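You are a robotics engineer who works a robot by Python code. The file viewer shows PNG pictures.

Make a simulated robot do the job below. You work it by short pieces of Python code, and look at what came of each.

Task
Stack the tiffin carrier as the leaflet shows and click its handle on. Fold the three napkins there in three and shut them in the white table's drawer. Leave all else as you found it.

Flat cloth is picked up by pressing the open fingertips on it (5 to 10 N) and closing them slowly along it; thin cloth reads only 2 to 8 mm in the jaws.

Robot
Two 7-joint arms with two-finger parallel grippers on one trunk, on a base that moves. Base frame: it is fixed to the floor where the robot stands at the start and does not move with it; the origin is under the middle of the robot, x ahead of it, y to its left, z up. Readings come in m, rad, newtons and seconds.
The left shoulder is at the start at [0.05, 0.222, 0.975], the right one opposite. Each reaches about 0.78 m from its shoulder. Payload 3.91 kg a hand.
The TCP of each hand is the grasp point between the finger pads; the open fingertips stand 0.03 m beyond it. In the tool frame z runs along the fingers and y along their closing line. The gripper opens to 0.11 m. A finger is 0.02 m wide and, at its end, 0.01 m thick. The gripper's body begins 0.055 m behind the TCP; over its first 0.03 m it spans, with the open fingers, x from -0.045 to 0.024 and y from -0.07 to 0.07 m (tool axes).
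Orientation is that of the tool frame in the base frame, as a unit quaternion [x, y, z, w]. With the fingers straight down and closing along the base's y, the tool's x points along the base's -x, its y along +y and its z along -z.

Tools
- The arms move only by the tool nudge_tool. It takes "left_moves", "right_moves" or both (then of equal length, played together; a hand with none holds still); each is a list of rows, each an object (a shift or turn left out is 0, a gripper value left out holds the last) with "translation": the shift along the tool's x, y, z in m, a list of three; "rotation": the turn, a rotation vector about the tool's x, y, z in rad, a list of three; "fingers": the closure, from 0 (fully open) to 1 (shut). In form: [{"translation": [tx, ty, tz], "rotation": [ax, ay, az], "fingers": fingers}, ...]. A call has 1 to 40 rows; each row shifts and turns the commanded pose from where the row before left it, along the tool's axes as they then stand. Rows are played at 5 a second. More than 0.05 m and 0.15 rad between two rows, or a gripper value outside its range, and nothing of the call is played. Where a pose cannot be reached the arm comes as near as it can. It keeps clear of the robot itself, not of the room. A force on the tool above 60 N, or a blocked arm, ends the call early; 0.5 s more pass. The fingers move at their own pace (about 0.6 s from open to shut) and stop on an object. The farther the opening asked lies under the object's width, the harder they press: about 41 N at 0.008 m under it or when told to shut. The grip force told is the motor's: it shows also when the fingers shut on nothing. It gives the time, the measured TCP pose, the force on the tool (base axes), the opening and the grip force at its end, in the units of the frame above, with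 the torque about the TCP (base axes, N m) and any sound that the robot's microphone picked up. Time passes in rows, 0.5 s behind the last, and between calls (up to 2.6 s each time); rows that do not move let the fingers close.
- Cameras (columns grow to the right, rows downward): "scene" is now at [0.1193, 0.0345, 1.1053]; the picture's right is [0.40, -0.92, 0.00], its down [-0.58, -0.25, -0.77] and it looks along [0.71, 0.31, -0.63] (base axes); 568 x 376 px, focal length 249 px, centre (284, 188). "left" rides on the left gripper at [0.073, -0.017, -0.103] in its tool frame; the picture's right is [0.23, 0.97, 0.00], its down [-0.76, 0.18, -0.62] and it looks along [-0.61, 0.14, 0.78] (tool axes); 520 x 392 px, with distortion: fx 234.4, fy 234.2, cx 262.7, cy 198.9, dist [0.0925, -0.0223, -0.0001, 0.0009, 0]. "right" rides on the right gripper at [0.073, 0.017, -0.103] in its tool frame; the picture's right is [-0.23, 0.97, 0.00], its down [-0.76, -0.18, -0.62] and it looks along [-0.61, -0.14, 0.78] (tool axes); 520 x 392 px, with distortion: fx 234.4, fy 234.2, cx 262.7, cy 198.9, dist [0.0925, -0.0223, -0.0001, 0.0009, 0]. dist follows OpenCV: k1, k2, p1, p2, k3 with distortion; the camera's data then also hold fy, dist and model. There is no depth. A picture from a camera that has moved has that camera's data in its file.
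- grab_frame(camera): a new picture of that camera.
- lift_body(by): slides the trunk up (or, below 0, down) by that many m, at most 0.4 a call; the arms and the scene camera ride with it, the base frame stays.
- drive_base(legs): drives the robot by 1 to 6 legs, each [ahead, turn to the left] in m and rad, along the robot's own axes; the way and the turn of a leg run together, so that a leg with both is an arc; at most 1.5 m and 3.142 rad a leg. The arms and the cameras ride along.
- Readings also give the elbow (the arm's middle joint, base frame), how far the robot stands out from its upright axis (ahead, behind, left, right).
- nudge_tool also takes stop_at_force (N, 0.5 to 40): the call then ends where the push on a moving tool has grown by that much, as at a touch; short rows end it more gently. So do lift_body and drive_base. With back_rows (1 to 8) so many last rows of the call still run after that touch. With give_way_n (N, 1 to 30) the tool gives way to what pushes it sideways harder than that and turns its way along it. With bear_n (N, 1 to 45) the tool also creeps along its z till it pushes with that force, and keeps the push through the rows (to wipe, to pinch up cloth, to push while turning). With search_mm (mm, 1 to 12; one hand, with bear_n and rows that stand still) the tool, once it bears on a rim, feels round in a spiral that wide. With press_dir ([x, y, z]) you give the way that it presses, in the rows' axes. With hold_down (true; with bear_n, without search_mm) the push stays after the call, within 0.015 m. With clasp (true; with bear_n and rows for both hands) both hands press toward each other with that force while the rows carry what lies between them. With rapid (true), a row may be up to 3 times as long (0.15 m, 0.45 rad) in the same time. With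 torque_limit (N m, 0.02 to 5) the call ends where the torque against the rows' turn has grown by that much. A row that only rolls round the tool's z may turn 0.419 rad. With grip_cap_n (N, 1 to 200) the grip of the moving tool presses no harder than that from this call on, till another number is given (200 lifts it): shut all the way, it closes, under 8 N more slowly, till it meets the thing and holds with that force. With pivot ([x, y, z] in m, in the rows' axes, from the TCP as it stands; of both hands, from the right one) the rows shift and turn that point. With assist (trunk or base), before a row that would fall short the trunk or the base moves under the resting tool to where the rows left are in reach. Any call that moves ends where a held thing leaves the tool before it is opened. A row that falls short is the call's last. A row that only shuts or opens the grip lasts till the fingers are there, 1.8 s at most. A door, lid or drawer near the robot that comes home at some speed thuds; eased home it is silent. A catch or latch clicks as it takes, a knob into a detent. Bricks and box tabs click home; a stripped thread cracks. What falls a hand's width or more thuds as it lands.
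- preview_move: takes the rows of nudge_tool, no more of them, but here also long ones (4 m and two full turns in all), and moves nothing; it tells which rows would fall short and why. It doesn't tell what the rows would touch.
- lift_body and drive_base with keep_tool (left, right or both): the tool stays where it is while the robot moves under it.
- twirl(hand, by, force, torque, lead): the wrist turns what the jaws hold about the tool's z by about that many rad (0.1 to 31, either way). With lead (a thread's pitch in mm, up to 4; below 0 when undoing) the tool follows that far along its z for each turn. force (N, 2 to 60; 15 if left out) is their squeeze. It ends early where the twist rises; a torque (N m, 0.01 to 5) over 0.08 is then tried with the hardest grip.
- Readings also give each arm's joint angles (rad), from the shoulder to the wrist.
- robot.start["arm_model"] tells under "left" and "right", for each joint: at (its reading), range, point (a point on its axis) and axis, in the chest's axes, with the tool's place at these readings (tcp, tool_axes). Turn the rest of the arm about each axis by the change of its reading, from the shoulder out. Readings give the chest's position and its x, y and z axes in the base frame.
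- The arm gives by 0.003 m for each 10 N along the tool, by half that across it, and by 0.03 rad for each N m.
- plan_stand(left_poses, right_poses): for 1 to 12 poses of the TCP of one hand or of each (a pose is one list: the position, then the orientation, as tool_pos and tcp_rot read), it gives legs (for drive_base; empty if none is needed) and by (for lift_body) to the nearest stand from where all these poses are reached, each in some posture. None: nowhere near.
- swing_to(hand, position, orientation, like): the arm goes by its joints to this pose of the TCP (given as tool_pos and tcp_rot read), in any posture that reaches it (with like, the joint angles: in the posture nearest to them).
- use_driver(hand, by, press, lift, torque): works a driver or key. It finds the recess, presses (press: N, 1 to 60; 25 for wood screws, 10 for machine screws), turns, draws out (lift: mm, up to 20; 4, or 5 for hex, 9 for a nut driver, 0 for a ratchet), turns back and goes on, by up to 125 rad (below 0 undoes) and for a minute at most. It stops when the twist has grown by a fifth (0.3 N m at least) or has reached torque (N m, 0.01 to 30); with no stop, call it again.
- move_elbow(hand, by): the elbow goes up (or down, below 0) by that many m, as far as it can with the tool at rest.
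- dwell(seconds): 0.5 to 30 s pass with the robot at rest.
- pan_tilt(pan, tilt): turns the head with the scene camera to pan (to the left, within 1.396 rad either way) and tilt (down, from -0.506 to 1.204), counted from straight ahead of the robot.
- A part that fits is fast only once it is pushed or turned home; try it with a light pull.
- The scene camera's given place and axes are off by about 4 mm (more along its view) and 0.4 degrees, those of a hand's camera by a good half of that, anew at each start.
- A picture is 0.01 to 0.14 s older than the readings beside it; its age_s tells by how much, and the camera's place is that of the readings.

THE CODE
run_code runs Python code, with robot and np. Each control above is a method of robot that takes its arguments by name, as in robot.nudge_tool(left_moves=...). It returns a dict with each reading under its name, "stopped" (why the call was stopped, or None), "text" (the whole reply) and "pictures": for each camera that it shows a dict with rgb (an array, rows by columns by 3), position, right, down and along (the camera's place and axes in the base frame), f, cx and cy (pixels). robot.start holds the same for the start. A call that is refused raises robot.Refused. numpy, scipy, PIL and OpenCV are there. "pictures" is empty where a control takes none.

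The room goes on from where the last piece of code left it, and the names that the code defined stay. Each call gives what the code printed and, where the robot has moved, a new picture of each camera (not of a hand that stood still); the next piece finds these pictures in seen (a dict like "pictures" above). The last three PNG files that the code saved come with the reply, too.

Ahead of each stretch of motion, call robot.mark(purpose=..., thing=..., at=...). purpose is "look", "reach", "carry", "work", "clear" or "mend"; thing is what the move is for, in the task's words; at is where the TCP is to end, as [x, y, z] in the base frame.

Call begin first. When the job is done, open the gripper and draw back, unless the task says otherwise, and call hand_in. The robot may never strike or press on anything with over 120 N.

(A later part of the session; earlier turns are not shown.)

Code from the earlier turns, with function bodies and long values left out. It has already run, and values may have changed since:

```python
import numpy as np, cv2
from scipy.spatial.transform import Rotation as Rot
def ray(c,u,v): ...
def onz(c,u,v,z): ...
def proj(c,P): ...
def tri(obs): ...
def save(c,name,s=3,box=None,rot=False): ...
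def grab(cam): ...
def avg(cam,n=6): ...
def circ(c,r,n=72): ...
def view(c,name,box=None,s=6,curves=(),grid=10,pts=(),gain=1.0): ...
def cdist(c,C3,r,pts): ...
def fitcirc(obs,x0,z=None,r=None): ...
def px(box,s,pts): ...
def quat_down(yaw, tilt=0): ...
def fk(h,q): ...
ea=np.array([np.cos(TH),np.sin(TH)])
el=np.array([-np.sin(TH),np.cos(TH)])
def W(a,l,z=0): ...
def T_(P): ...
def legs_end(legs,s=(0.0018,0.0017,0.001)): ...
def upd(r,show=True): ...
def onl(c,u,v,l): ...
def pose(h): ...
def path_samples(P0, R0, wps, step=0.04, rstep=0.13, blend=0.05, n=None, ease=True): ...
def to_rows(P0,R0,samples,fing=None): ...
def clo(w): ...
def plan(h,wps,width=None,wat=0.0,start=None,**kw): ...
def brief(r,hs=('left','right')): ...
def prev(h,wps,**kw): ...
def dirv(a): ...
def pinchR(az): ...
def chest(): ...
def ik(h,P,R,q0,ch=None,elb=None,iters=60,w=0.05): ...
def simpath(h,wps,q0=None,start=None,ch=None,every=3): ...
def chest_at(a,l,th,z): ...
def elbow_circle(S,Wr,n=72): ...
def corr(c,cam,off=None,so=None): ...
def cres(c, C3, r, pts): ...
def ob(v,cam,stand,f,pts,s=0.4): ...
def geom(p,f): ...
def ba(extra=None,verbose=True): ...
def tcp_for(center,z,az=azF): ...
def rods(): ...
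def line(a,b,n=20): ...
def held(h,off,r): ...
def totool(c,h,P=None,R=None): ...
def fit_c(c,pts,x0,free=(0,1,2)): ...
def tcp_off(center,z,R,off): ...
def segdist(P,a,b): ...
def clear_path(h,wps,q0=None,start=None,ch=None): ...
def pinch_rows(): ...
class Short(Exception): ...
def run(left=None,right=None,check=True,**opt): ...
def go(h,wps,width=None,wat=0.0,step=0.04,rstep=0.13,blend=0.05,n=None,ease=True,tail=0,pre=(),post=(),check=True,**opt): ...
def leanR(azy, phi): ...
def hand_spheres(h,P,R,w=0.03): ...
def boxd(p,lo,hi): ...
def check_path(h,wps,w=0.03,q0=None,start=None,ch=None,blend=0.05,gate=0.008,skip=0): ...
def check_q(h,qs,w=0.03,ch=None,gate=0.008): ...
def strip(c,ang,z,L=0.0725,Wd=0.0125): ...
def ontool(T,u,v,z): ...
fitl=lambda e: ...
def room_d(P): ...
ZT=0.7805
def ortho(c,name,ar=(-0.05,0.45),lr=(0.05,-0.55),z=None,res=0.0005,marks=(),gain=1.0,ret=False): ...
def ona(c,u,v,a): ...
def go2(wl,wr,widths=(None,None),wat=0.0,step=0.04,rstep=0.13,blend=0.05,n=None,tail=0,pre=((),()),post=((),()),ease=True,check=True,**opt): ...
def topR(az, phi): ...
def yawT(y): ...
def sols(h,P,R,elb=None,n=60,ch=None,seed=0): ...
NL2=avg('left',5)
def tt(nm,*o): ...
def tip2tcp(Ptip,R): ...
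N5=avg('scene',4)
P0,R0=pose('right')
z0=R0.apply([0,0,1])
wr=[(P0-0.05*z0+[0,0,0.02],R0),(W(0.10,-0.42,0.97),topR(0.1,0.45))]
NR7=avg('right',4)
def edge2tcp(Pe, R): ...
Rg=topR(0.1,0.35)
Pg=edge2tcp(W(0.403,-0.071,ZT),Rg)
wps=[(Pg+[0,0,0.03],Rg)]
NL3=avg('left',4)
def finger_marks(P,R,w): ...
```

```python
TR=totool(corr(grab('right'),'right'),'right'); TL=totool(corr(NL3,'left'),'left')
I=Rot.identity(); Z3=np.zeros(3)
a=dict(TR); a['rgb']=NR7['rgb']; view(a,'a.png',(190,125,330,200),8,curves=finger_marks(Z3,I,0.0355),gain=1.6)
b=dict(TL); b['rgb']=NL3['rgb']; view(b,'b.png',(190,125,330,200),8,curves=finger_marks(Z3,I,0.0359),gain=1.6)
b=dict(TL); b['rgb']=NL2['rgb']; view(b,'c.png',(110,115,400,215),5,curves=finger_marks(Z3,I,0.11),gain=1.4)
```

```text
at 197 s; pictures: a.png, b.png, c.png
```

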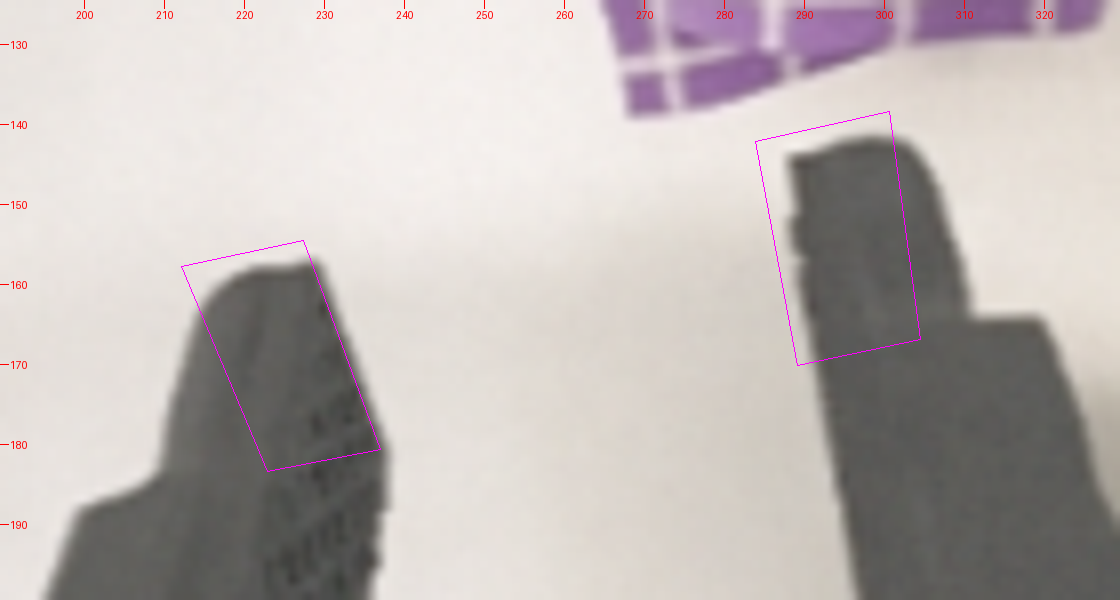

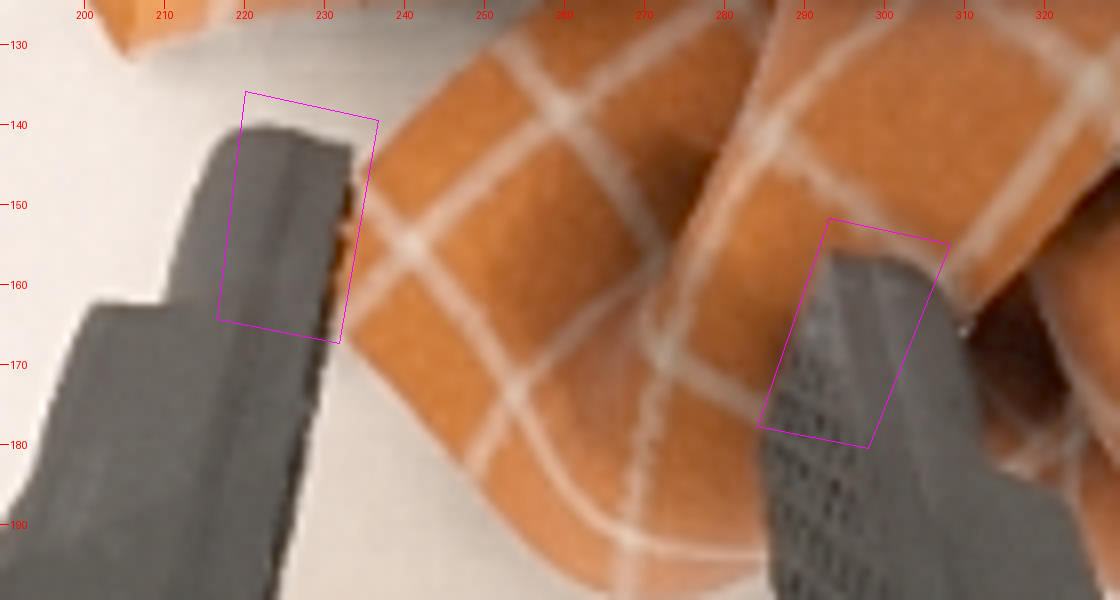

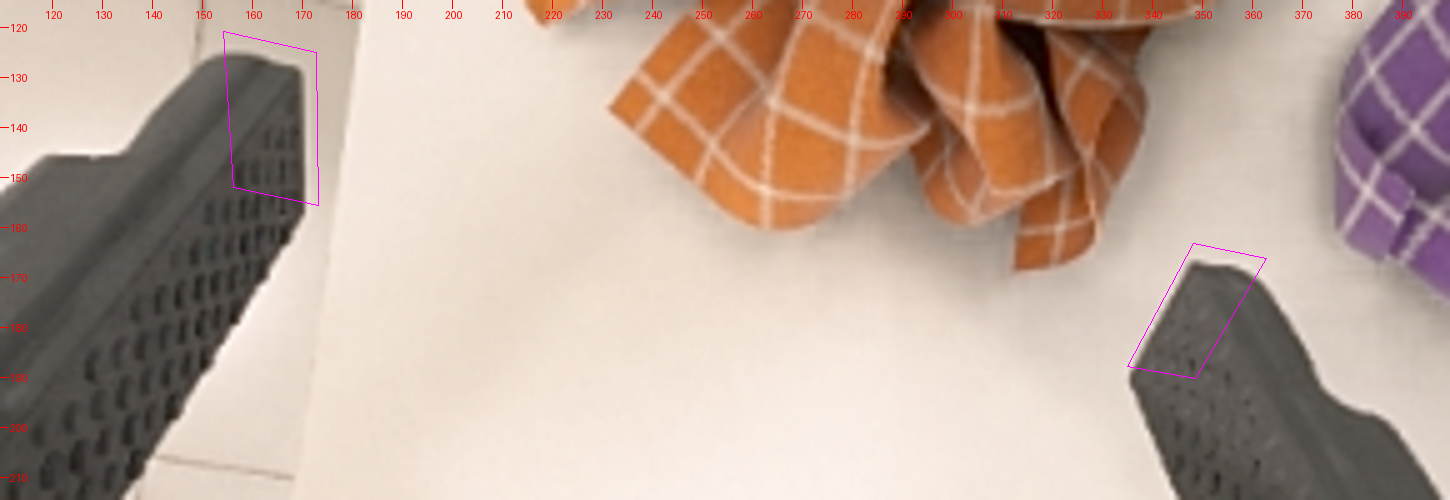

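```python
def pinch(h,w0,bear=7,n=5):
    rows=[{}]+[{'fingers':clo(w)} for w in np.linspace(w0,0,n+1)[1:]]+[{}]
    return run(**{h:rows},bear_n=bear,check=False)
Rg=topR(0.0,0.35); Pg=edge2tcp(W(0.406,-0.075,ZT),Rg)
r=go('left',[(Pg+[0,0,0.012],Rg),(Pg-[0,0,0.008],Rg)],step=0.005,ease=False,blend=0.004,stop_at_force=5)
NL4=avg('left',2)
r=pinch('left',0.036)
NL5=avg('left',2)
view(NL4,'a.png',(150,60,400,240),4,gain=1.3); view(NL5,'b.png',(150,60,400,240),4,gain=1.3)
```

```text
t 199.2 stopped: stopped in row 8 (left hand): the force on the tool changed by as much as was asked; the commanded pose now lies on the row's line, as far along as the tool got
  left pos [0.8373 0.5395 0.8136] T [ 0.405 -0.074  0.814] z-axis [ 0.33   0.089 -0.94 ] yaw -2.879 F [-1.4, -0.4, 2.2] M [-0.12, -0.46, -0.11] w 0.0359 g 0.1 
     elbowT [0.071 0.003 1.065] q [1.264, 0.29, -1.496, 0.632, 1.267, -0.998, -2.737]
  >> left joints allow a turn about the tool's z of: [0.175, -5.76] | stops so far: 1 | stopped in row 8 (left hand): the force on the tool changed by as much as was asked; the commanded pose now lies on the row's line, as far along as the tool got
t 206.6 stopped: None
  left pos [0.8387 0.5391 0.8132] T [ 0.406 -0.075  0.813] z-axis [ 0.335  0.091 -0.938] yaw -2.875 F [-2.7, -1.4, 6.4] M [-0.02, -0.47, -0.06] w 0.0 g 18.7 
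     elbowT [0.072 0.    1.065] q [1.262, 0.281, -1.494, 0.616, 1.264, -0.995, -2.738]
  >> left joints allow a turn about the tool's z of: [0.175, -5.76] | stops so far: 1
at 207 s; pictures: scene, left, a.png, b.png
```

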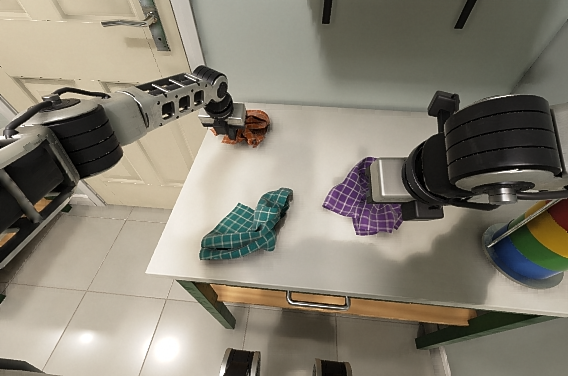

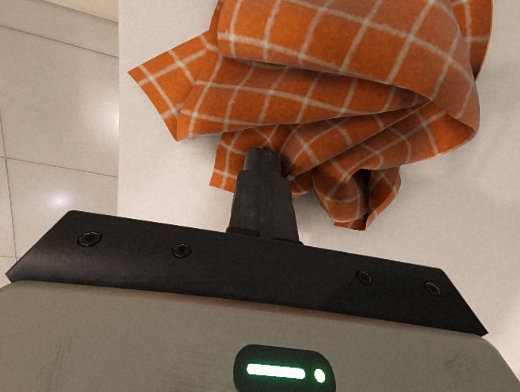

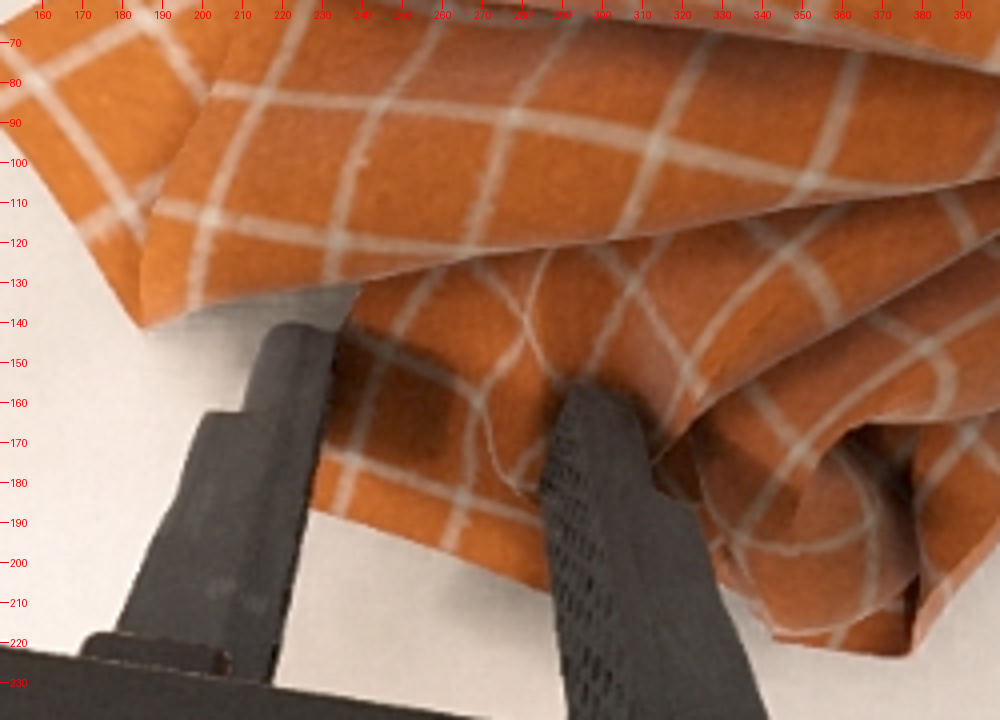

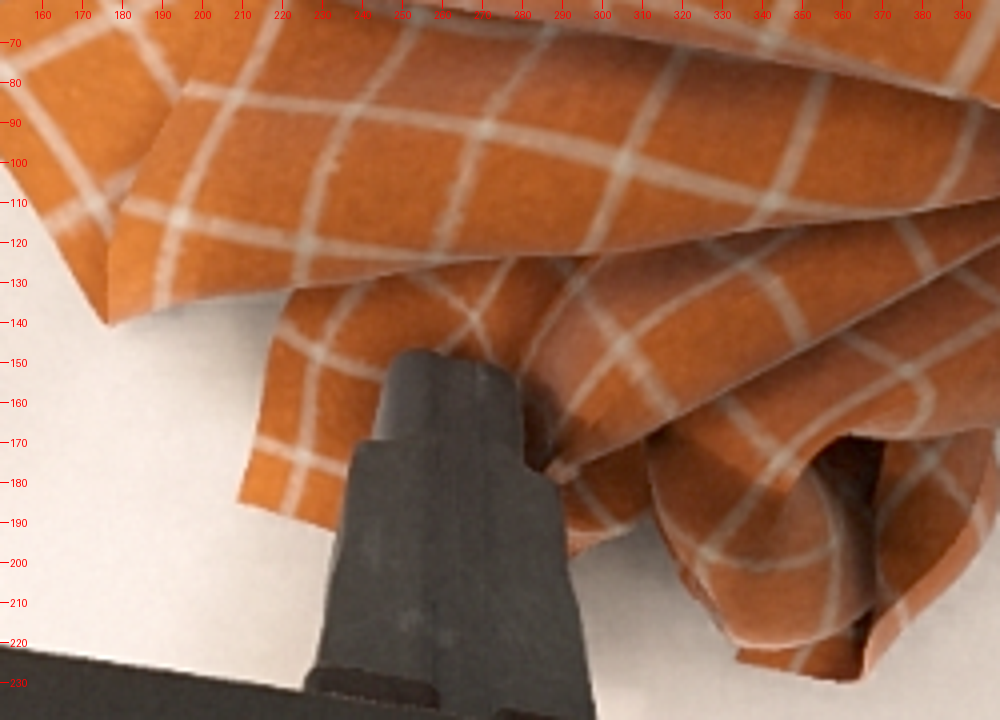

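```python
P0,R0=pose('left')
robot.mark(purpose="mend",thing="orange napkin",at=(P0+[0,0,0.04]).round(3).tolist())
r=go('left',[(P0+[0,0,0.045],R0)],width=0.05,wat=0.4,step=0.016)
NL6=avg('left',4)
view(NL6,'a.png',(140,20,440,240),5,gain=1.3)
ortho(corr(NL6,'left'),'b.png',(0.35,0.50),(0.02,-0.2),z=ZT+0.002,res=0.0002,gain=1.3)
```

```text
t 208.4 stopped: None
  left pos [0.8381 0.5387 0.855 ] T [ 0.406 -0.075  0.855] z-axis [ 0.331  0.092 -0.939] yaw -2.874 F [-0.8, 0.1, 0.7] M [-0.11, -0.24, -0.19] w 0.0503 g 0.1 
     elbowT [0.073 0.02  1.084] q [1.325, 0.347, -1.48, 0.756, 1.248, -1.087, -2.677]
  >> left joints allow a turn about the tool's z of: [0.349, -5.76] | stops so far: 1
at 208 s; pictures: scene, left, a.png, b.png
```

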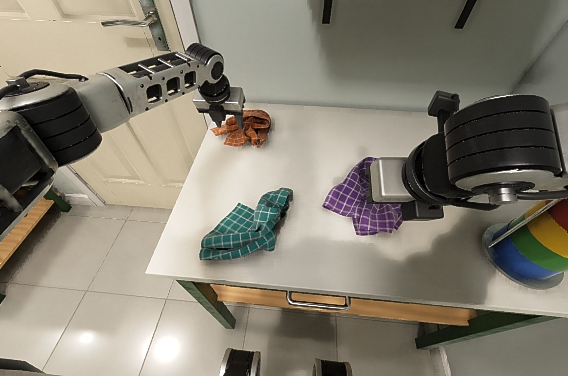

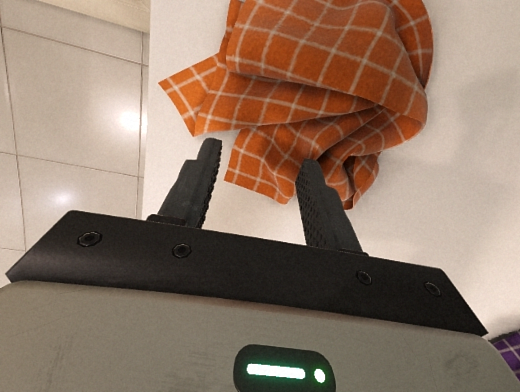

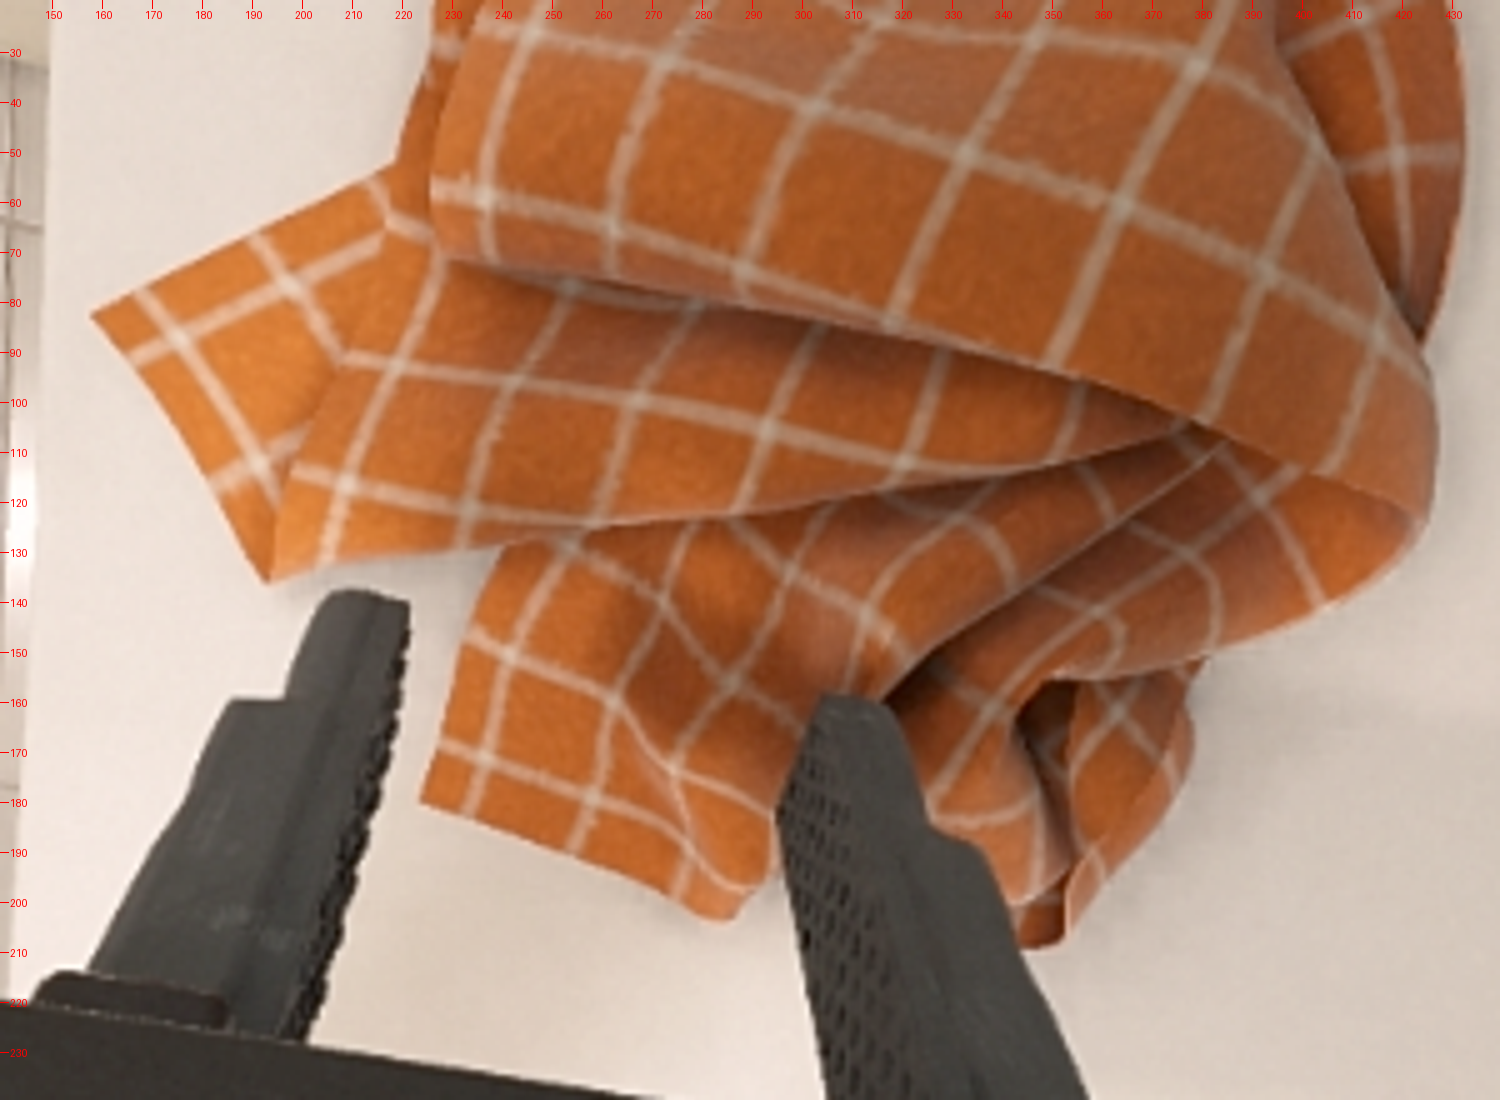

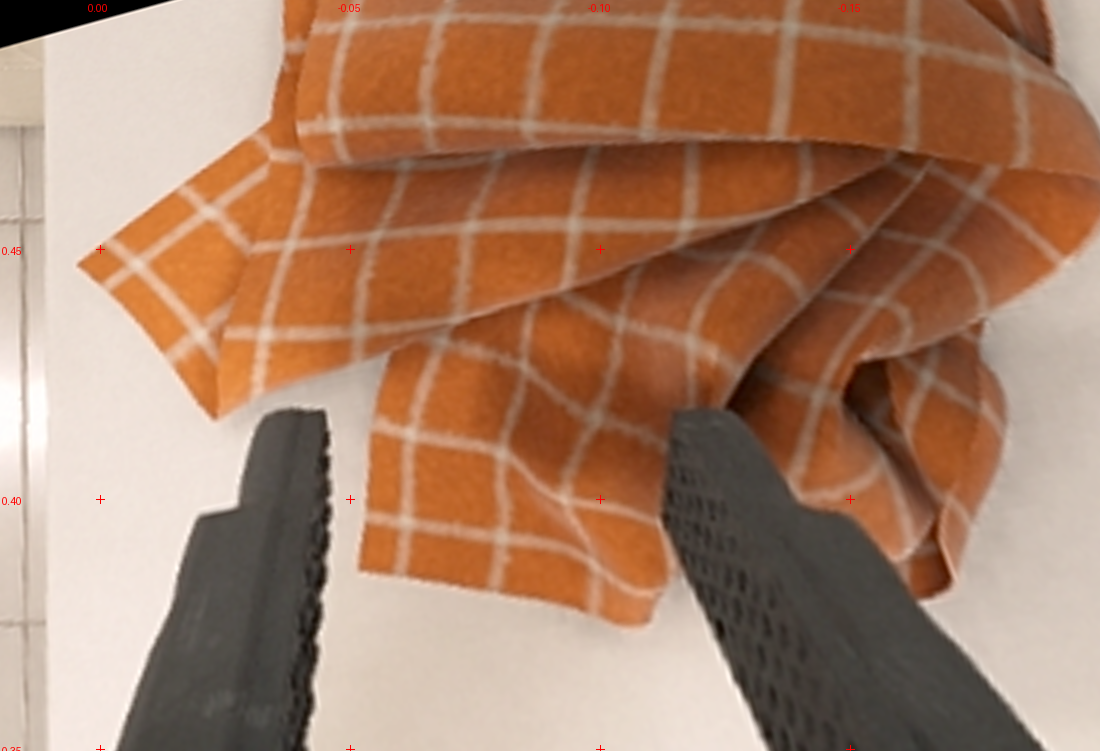

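```python
Rg=topR(0.66,0.35); Pg=edge2tcp(W(0.4055,-0.0765,ZT),Rg)
check_path('left',[(Pg+[0,0,0.016],Rg),(Pg,Rg)])
r=go('left',[(Pg+[0,0,0.016],Rg)],width=0.031,step=0.02)
r=go('left',[(Pg-[0,0,0.008],Rg)],step=0.004,ease=False,stop_at_force=5)
NL4=avg('left',2)
r=pinch('left',0.031,bear=8)
NL5=avg('left',2)
view(NL4,'a.png',(150,60,400,240),4,gain=1.3); view(NL5,'b.png',(150,60,400,240),4,gain=1.3)
```

```text
{} n 9 ikerr 0.0 q [ 1.28  0.06 -1.52  0.32  1.14 -1.11 -2.11] elbow [ 0.08  -0.064  1.068]
t 210.3 stopped: None
  left pos [0.8375 0.5367 0.8279] T [ 0.404 -0.077  0.828] z-axis [ 0.208  0.272 -0.939] yaw -2.22 F [-1.1, -0.6, 2.3] M [-0.08, -0.22, -0.29] w 0.0316 g 0.0 
     elbowT [ 0.081 -0.045  1.074] q [1.3, 0.127, -1.496, 0.449, 1.103, -1.164, -2.056]
  >> left joints allow a turn about the tool's z of: [0.873, -5.061] | stops so far: 1
t 212.1 stopped: stopped in row 6 (left hand): the force on the tool changed by as much as was asked; the commanded pose now lies on the row's line, as far along as the tool got
  left pos [0.8378 0.5365 0.8129] T [ 0.405 -0.077  0.813] z-axis [ 0.209  0.273 -0.939] yaw -2.22 F [-0.8, -0.8, 2.4] M [0.04, -0.19, -0.13] w 0.0304 g 0.2 
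     elbowT [ 0.08  -0.061  1.067] q [1.276, 0.075, -1.484, 0.342, 1.1, -1.119, -2.1]
  >> left joints allow a turn about the tool's z of: [0.873, -5.236] | stops so far: 1 | stopped in row 6 (left hand): the force on the tool changed by as much as was asked; the commanded pose now lies on the row's line, as far along as the tool got
t 214.1 stopped: None
  left pos [0.8389 0.5373 0.8128] T [ 0.406 -0.077  0.813] z-axis [ 0.203  0.28  -0.938] yaw -2.212 F [-0.8, -0.1, 6.3] M [-0.05, -0.2, -0.2] w 0.002 g 41.4 
     elbowT [ 0.08  -0.077  1.068] q [1.279, 0.023, -1.473, 0.239, 1.105, -1.103, -2.143]
  >> left joints allow a turn about the tool's z of: [0.873, -5.236] | stops so far: 1
at 214 s; pictures: scene, left, a.png, b.png
```

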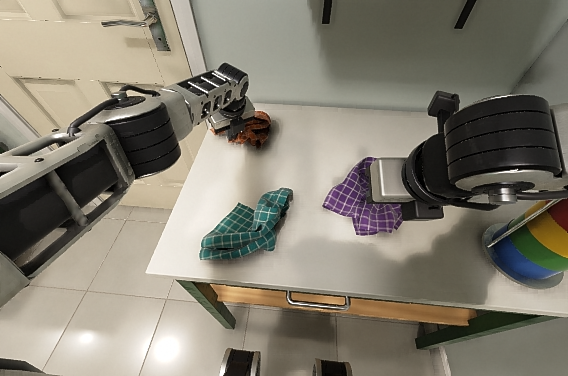

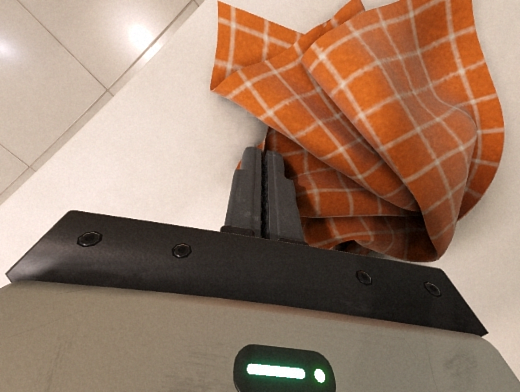

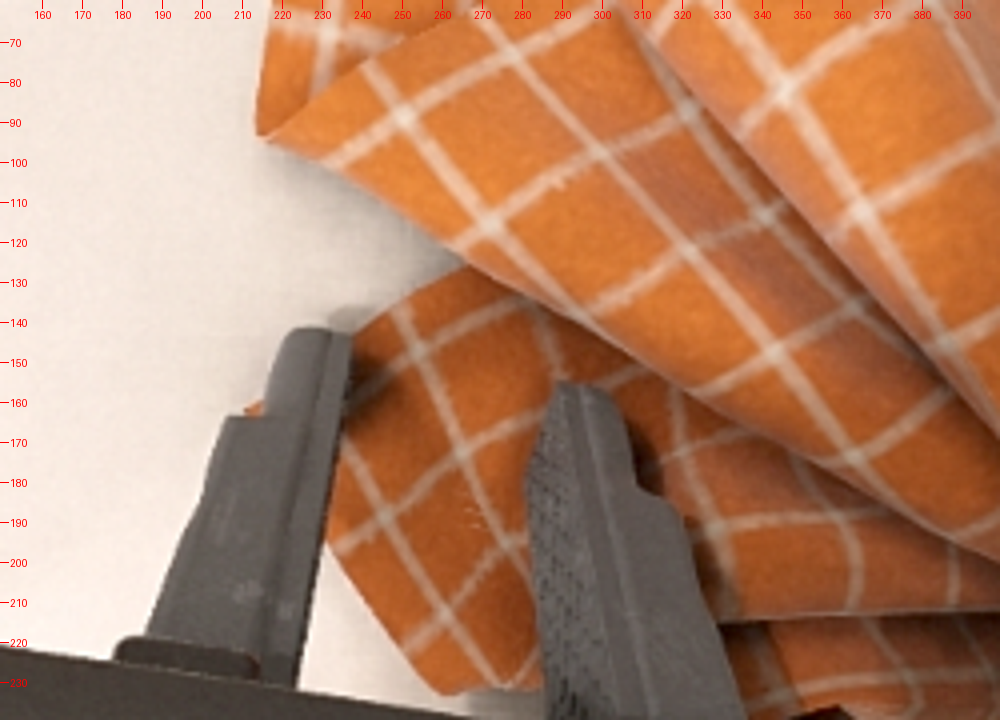

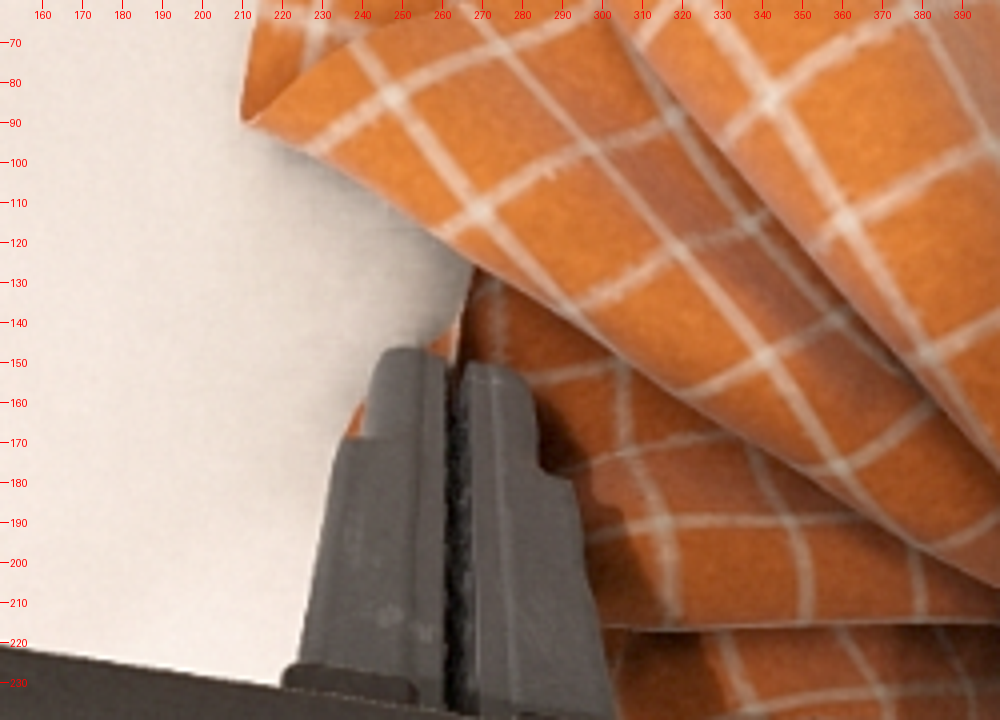

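```python
P0,R0=pose('left'); RLAY=yawT(-np.pi/2)
wl=[(P0+[-0.02,-0.005,0.06],R0),(W(0.30,-0.06,1.05),topR(0.9,0.25)),(W(0.17,-0.06,1.18),RLAY)]
check_path('left',wl)
robot.mark(purpose="carry",thing="orange napkin",at=W(-0.12,-0.1,1.15).round(3).tolist())
r=go('left',wl,step=0.03)
N7=avg('scene',4); NL7=avg('left',3)
view(N7,'a.png',(60,0,330,260),4.5,gain=1.2)
```

```text
{'shelf': (0.099, 'hand', 5)} n 24 ikerr 0.0 q [ 2.    0.79 -1.43  1.61  1.91 -1.99 -0.66] elbow [-0.004  0.135  1.247]
t 217.8 stopped: None
  left pos [0.6055 0.4941 1.1768] T [ 0.169 -0.057  1.177] z-axis [-0.001 -0.004 -1.   ] yaw -1.31 F [0.3, 1.5, -1.1] M [-0.14, 0.16, -0.18] w 0.002 g 40.7 
     elbowT [-0.021  0.138  1.27 ] q [2.15, 0.806, -1.653, 1.618, 2.002, -1.881, -0.712]
  >> left joints allow a turn about the tool's z of: [2.269, -4.014] | stops so far: 1
at 218 s; pictures: scene, left, a.png
```

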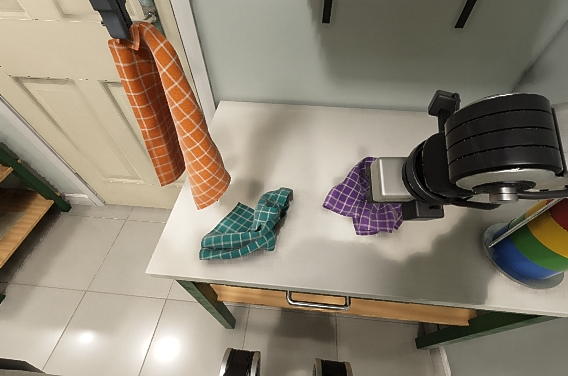

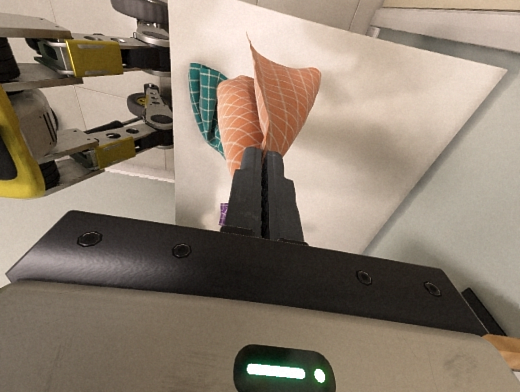

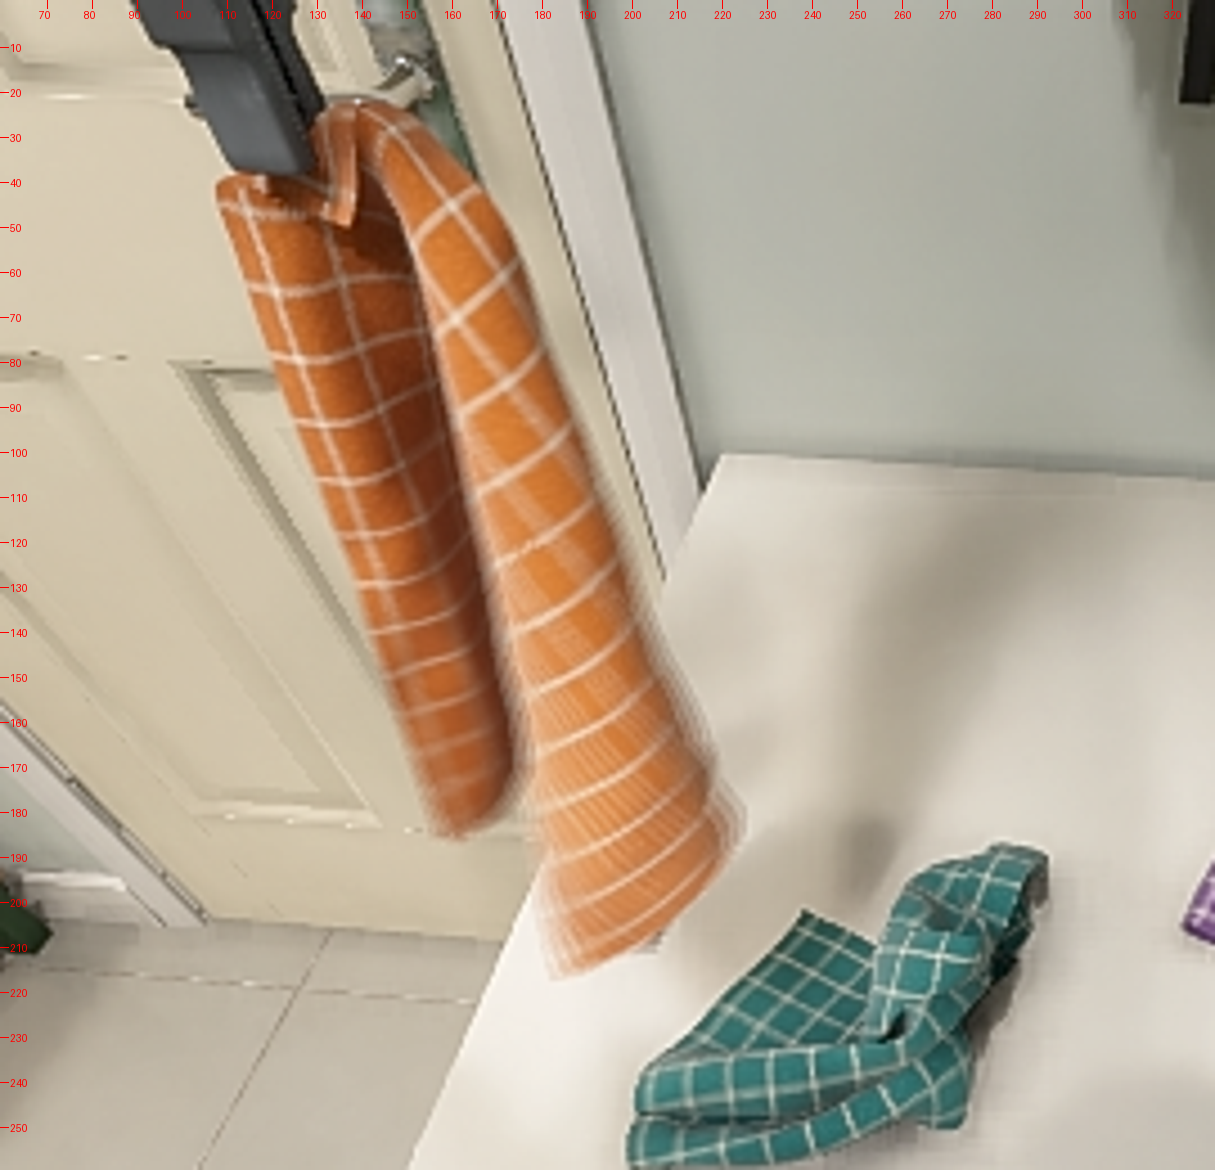

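```python
import inspect
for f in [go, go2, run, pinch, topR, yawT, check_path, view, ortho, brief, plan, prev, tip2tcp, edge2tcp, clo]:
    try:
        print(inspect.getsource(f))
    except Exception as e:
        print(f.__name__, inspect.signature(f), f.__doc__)
from PIL import Image
s=grab('scene'); l=grab('left'); r=grab('right')
print(type(s), s.keys() if isinstance(s,dict) else '')
Image.fromarray(s['rgb']).resize((1136,752),Image.LANCZOS).save('s.png')
Image.fromarray(l['rgb']).resize((1040,784),Image.LANCZOS).save('l.png')
Image.fromarray(r['rgb']).resize((1040,784),Image.LANCZOS).save('r.png')
```

```text
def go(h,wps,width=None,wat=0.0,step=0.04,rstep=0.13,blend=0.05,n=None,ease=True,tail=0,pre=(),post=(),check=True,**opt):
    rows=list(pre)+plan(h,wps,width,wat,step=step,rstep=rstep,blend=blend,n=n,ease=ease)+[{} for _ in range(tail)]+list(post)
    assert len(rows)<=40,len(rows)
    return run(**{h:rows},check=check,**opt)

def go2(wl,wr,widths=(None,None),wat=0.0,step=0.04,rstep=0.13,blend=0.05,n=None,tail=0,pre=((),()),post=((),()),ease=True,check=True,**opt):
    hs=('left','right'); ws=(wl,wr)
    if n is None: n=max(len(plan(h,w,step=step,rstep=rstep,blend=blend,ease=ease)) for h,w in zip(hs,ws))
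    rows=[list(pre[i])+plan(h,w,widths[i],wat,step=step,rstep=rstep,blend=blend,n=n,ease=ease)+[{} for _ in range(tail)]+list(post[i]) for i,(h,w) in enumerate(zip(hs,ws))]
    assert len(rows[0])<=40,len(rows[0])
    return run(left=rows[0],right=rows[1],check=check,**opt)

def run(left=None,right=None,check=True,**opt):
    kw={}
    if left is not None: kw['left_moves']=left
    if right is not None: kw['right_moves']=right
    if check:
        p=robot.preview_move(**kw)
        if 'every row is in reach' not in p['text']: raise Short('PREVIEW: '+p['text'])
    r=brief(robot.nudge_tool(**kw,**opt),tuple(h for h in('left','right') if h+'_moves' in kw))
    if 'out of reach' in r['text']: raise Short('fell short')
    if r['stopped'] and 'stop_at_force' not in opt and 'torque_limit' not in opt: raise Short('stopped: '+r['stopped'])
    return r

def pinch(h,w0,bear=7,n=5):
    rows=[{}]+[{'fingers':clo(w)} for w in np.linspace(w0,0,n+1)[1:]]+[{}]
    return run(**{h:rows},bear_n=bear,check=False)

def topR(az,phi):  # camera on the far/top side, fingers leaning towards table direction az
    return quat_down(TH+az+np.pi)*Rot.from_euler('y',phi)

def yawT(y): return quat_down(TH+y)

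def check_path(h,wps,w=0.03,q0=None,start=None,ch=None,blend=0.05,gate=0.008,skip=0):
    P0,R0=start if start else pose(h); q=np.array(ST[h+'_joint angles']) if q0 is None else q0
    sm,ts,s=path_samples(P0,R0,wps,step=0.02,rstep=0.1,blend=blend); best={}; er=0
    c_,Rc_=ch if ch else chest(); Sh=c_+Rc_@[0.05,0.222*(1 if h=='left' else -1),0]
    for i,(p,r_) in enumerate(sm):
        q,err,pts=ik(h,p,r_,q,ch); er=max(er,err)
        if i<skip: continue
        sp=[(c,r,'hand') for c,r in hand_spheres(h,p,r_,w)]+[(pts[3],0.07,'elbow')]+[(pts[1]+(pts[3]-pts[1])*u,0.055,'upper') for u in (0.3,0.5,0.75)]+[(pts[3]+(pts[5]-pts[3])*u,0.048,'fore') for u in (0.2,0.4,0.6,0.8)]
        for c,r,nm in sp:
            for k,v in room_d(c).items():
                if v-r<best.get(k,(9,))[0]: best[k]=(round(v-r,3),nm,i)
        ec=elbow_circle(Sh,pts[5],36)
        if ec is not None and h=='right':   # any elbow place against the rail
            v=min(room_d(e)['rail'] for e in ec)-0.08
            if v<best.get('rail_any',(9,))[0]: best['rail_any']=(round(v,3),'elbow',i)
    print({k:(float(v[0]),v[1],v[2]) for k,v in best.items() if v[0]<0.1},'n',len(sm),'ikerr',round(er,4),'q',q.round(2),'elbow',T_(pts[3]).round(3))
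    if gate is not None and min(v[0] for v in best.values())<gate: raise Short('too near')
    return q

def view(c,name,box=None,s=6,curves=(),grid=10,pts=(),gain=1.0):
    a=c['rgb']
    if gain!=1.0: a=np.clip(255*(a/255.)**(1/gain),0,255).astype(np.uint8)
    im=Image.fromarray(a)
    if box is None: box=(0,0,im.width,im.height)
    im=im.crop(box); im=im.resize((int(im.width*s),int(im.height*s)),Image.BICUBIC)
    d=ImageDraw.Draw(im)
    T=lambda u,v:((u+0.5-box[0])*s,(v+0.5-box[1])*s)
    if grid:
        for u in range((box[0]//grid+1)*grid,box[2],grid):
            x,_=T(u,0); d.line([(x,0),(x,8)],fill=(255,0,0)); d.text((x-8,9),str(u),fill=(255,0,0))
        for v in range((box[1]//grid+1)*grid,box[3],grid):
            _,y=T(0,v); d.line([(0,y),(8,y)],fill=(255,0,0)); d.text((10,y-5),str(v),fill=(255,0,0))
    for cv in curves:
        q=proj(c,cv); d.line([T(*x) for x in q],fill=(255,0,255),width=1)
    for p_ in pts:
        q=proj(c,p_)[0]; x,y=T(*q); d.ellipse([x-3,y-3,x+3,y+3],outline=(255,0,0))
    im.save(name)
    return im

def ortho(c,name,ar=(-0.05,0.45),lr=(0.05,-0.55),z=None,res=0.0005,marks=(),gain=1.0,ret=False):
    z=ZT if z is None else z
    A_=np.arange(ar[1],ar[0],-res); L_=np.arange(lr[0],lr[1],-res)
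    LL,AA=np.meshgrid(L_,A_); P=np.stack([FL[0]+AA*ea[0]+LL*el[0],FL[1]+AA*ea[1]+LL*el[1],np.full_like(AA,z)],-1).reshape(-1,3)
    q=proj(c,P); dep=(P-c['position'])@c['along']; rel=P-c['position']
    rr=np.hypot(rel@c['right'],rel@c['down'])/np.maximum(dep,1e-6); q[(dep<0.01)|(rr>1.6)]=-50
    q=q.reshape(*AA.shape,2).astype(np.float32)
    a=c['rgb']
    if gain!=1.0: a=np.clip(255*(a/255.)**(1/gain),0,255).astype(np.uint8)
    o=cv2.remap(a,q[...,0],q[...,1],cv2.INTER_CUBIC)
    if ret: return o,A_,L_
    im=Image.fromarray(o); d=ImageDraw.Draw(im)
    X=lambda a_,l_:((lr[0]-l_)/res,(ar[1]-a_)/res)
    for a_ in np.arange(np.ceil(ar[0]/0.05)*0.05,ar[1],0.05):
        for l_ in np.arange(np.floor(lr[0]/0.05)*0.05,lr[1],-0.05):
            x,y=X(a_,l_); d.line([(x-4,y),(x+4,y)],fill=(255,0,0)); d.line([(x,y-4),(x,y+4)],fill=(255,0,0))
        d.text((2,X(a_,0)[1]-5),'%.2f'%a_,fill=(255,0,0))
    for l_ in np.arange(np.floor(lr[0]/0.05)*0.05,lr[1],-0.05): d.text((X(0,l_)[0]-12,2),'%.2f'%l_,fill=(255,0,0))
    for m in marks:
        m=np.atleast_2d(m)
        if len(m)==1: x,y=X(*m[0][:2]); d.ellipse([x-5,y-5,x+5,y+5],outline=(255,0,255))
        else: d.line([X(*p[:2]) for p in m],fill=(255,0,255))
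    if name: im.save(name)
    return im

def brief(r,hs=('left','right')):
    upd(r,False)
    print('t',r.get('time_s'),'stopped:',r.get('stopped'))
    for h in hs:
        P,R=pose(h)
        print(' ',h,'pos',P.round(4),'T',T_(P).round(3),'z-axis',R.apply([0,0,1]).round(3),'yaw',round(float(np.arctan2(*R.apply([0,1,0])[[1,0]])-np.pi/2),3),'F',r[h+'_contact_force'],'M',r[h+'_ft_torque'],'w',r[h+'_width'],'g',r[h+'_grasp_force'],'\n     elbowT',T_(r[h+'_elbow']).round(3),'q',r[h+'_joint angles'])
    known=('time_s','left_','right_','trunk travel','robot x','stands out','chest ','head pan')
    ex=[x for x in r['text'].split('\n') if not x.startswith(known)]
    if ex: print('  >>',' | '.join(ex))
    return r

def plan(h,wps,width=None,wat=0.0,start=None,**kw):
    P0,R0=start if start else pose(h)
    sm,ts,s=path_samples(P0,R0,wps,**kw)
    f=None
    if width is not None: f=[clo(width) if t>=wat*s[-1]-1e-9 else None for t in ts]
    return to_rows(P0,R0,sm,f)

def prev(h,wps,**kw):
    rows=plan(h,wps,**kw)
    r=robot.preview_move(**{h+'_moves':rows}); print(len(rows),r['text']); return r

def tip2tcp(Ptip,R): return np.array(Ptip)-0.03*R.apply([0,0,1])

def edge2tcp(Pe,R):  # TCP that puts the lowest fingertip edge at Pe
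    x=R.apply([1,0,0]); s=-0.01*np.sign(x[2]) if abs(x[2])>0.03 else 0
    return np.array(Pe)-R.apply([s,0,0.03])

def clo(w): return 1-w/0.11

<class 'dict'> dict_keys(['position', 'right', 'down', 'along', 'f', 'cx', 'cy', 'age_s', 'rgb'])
at 221 s; pictures: s.png, l.png, r.png
```

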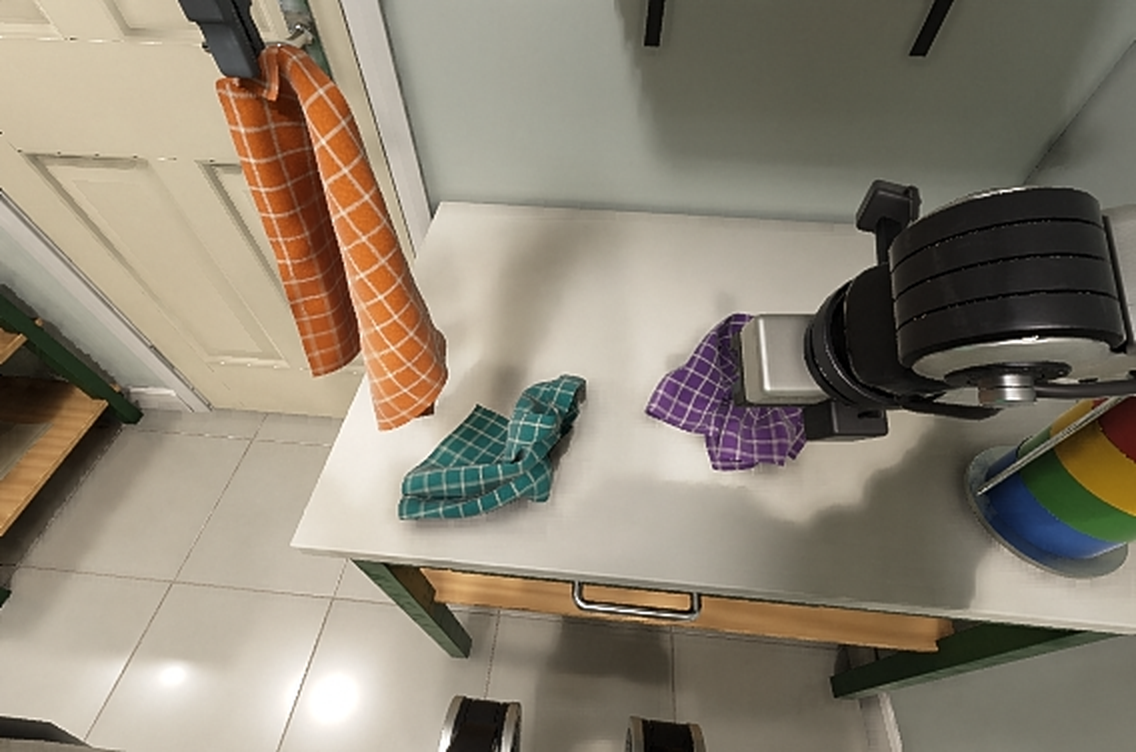

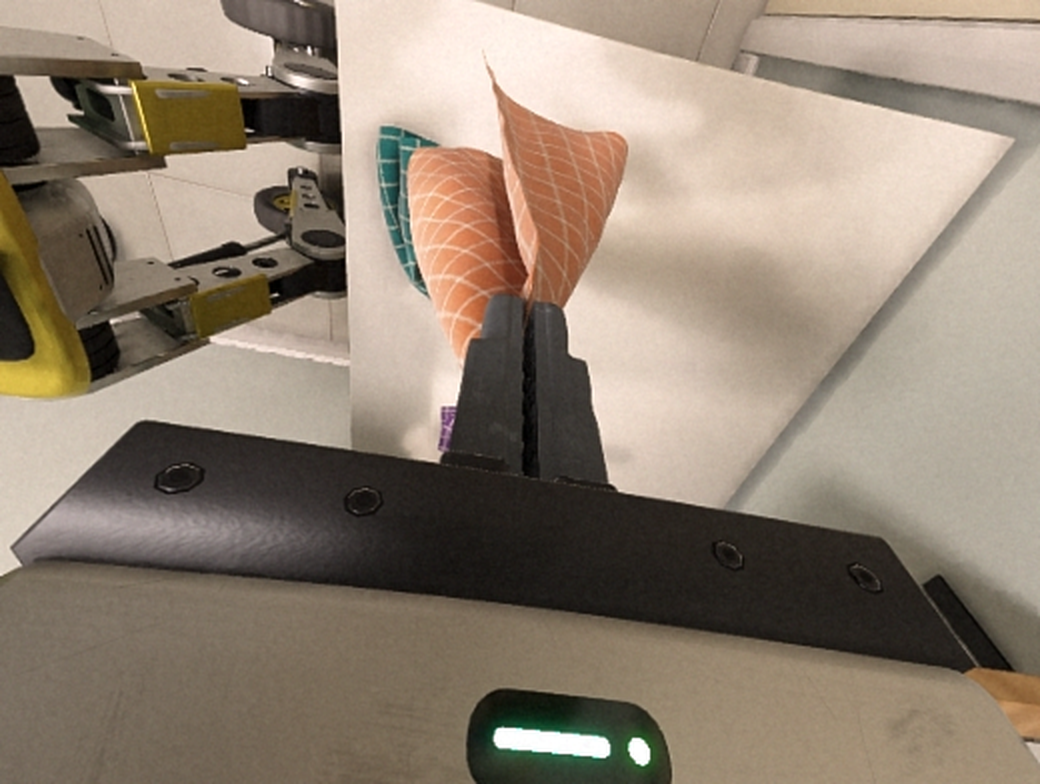

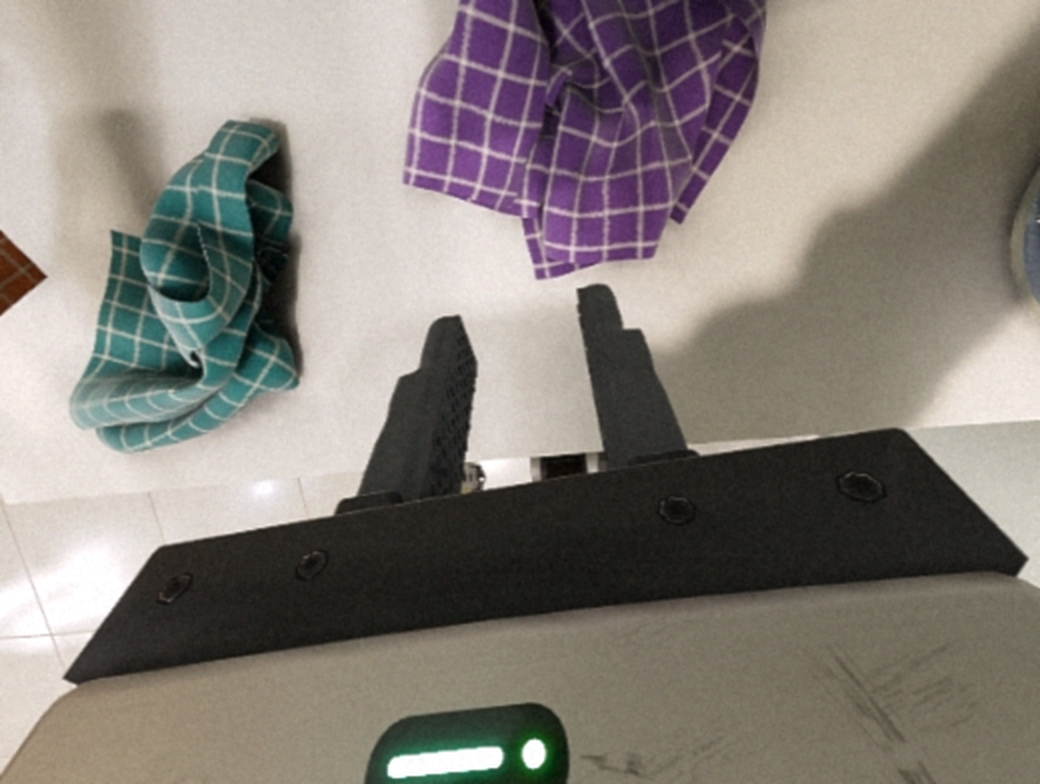

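```python
cs=corr(avg('scene',4),'scene'); cl=corr(avg('left',4),'left'); cr=corr(avg('right',4),'right')
view(cs,'s.png',(90,0,260,230),s=5,gain=1.2)
view(cl,'l.png',(180,10,340,200),s=5,gain=1.2)
def RH(p):  # handle grasp: pitch p below level, camera left
    z=np.cos(p)*np.r_[ea[:2],0]+np.array([0,0,-np.sin(p)]); x=np.r_[el[:2],0]; y=np.cross(z,x)
    return Rot.from_matrix(np.c_[x,y,z])
print(RH(np.pi/2).as_quat(), yawT(-np.pi/2).as_quat())
```

```text
[6.07491042e-01 7.94326529e-01 2.43192360e-17 1.85990490e-17] [0.60749104 0.79432653 0.         0.        ]
at 223 s; pictures: s.png, l.png
```

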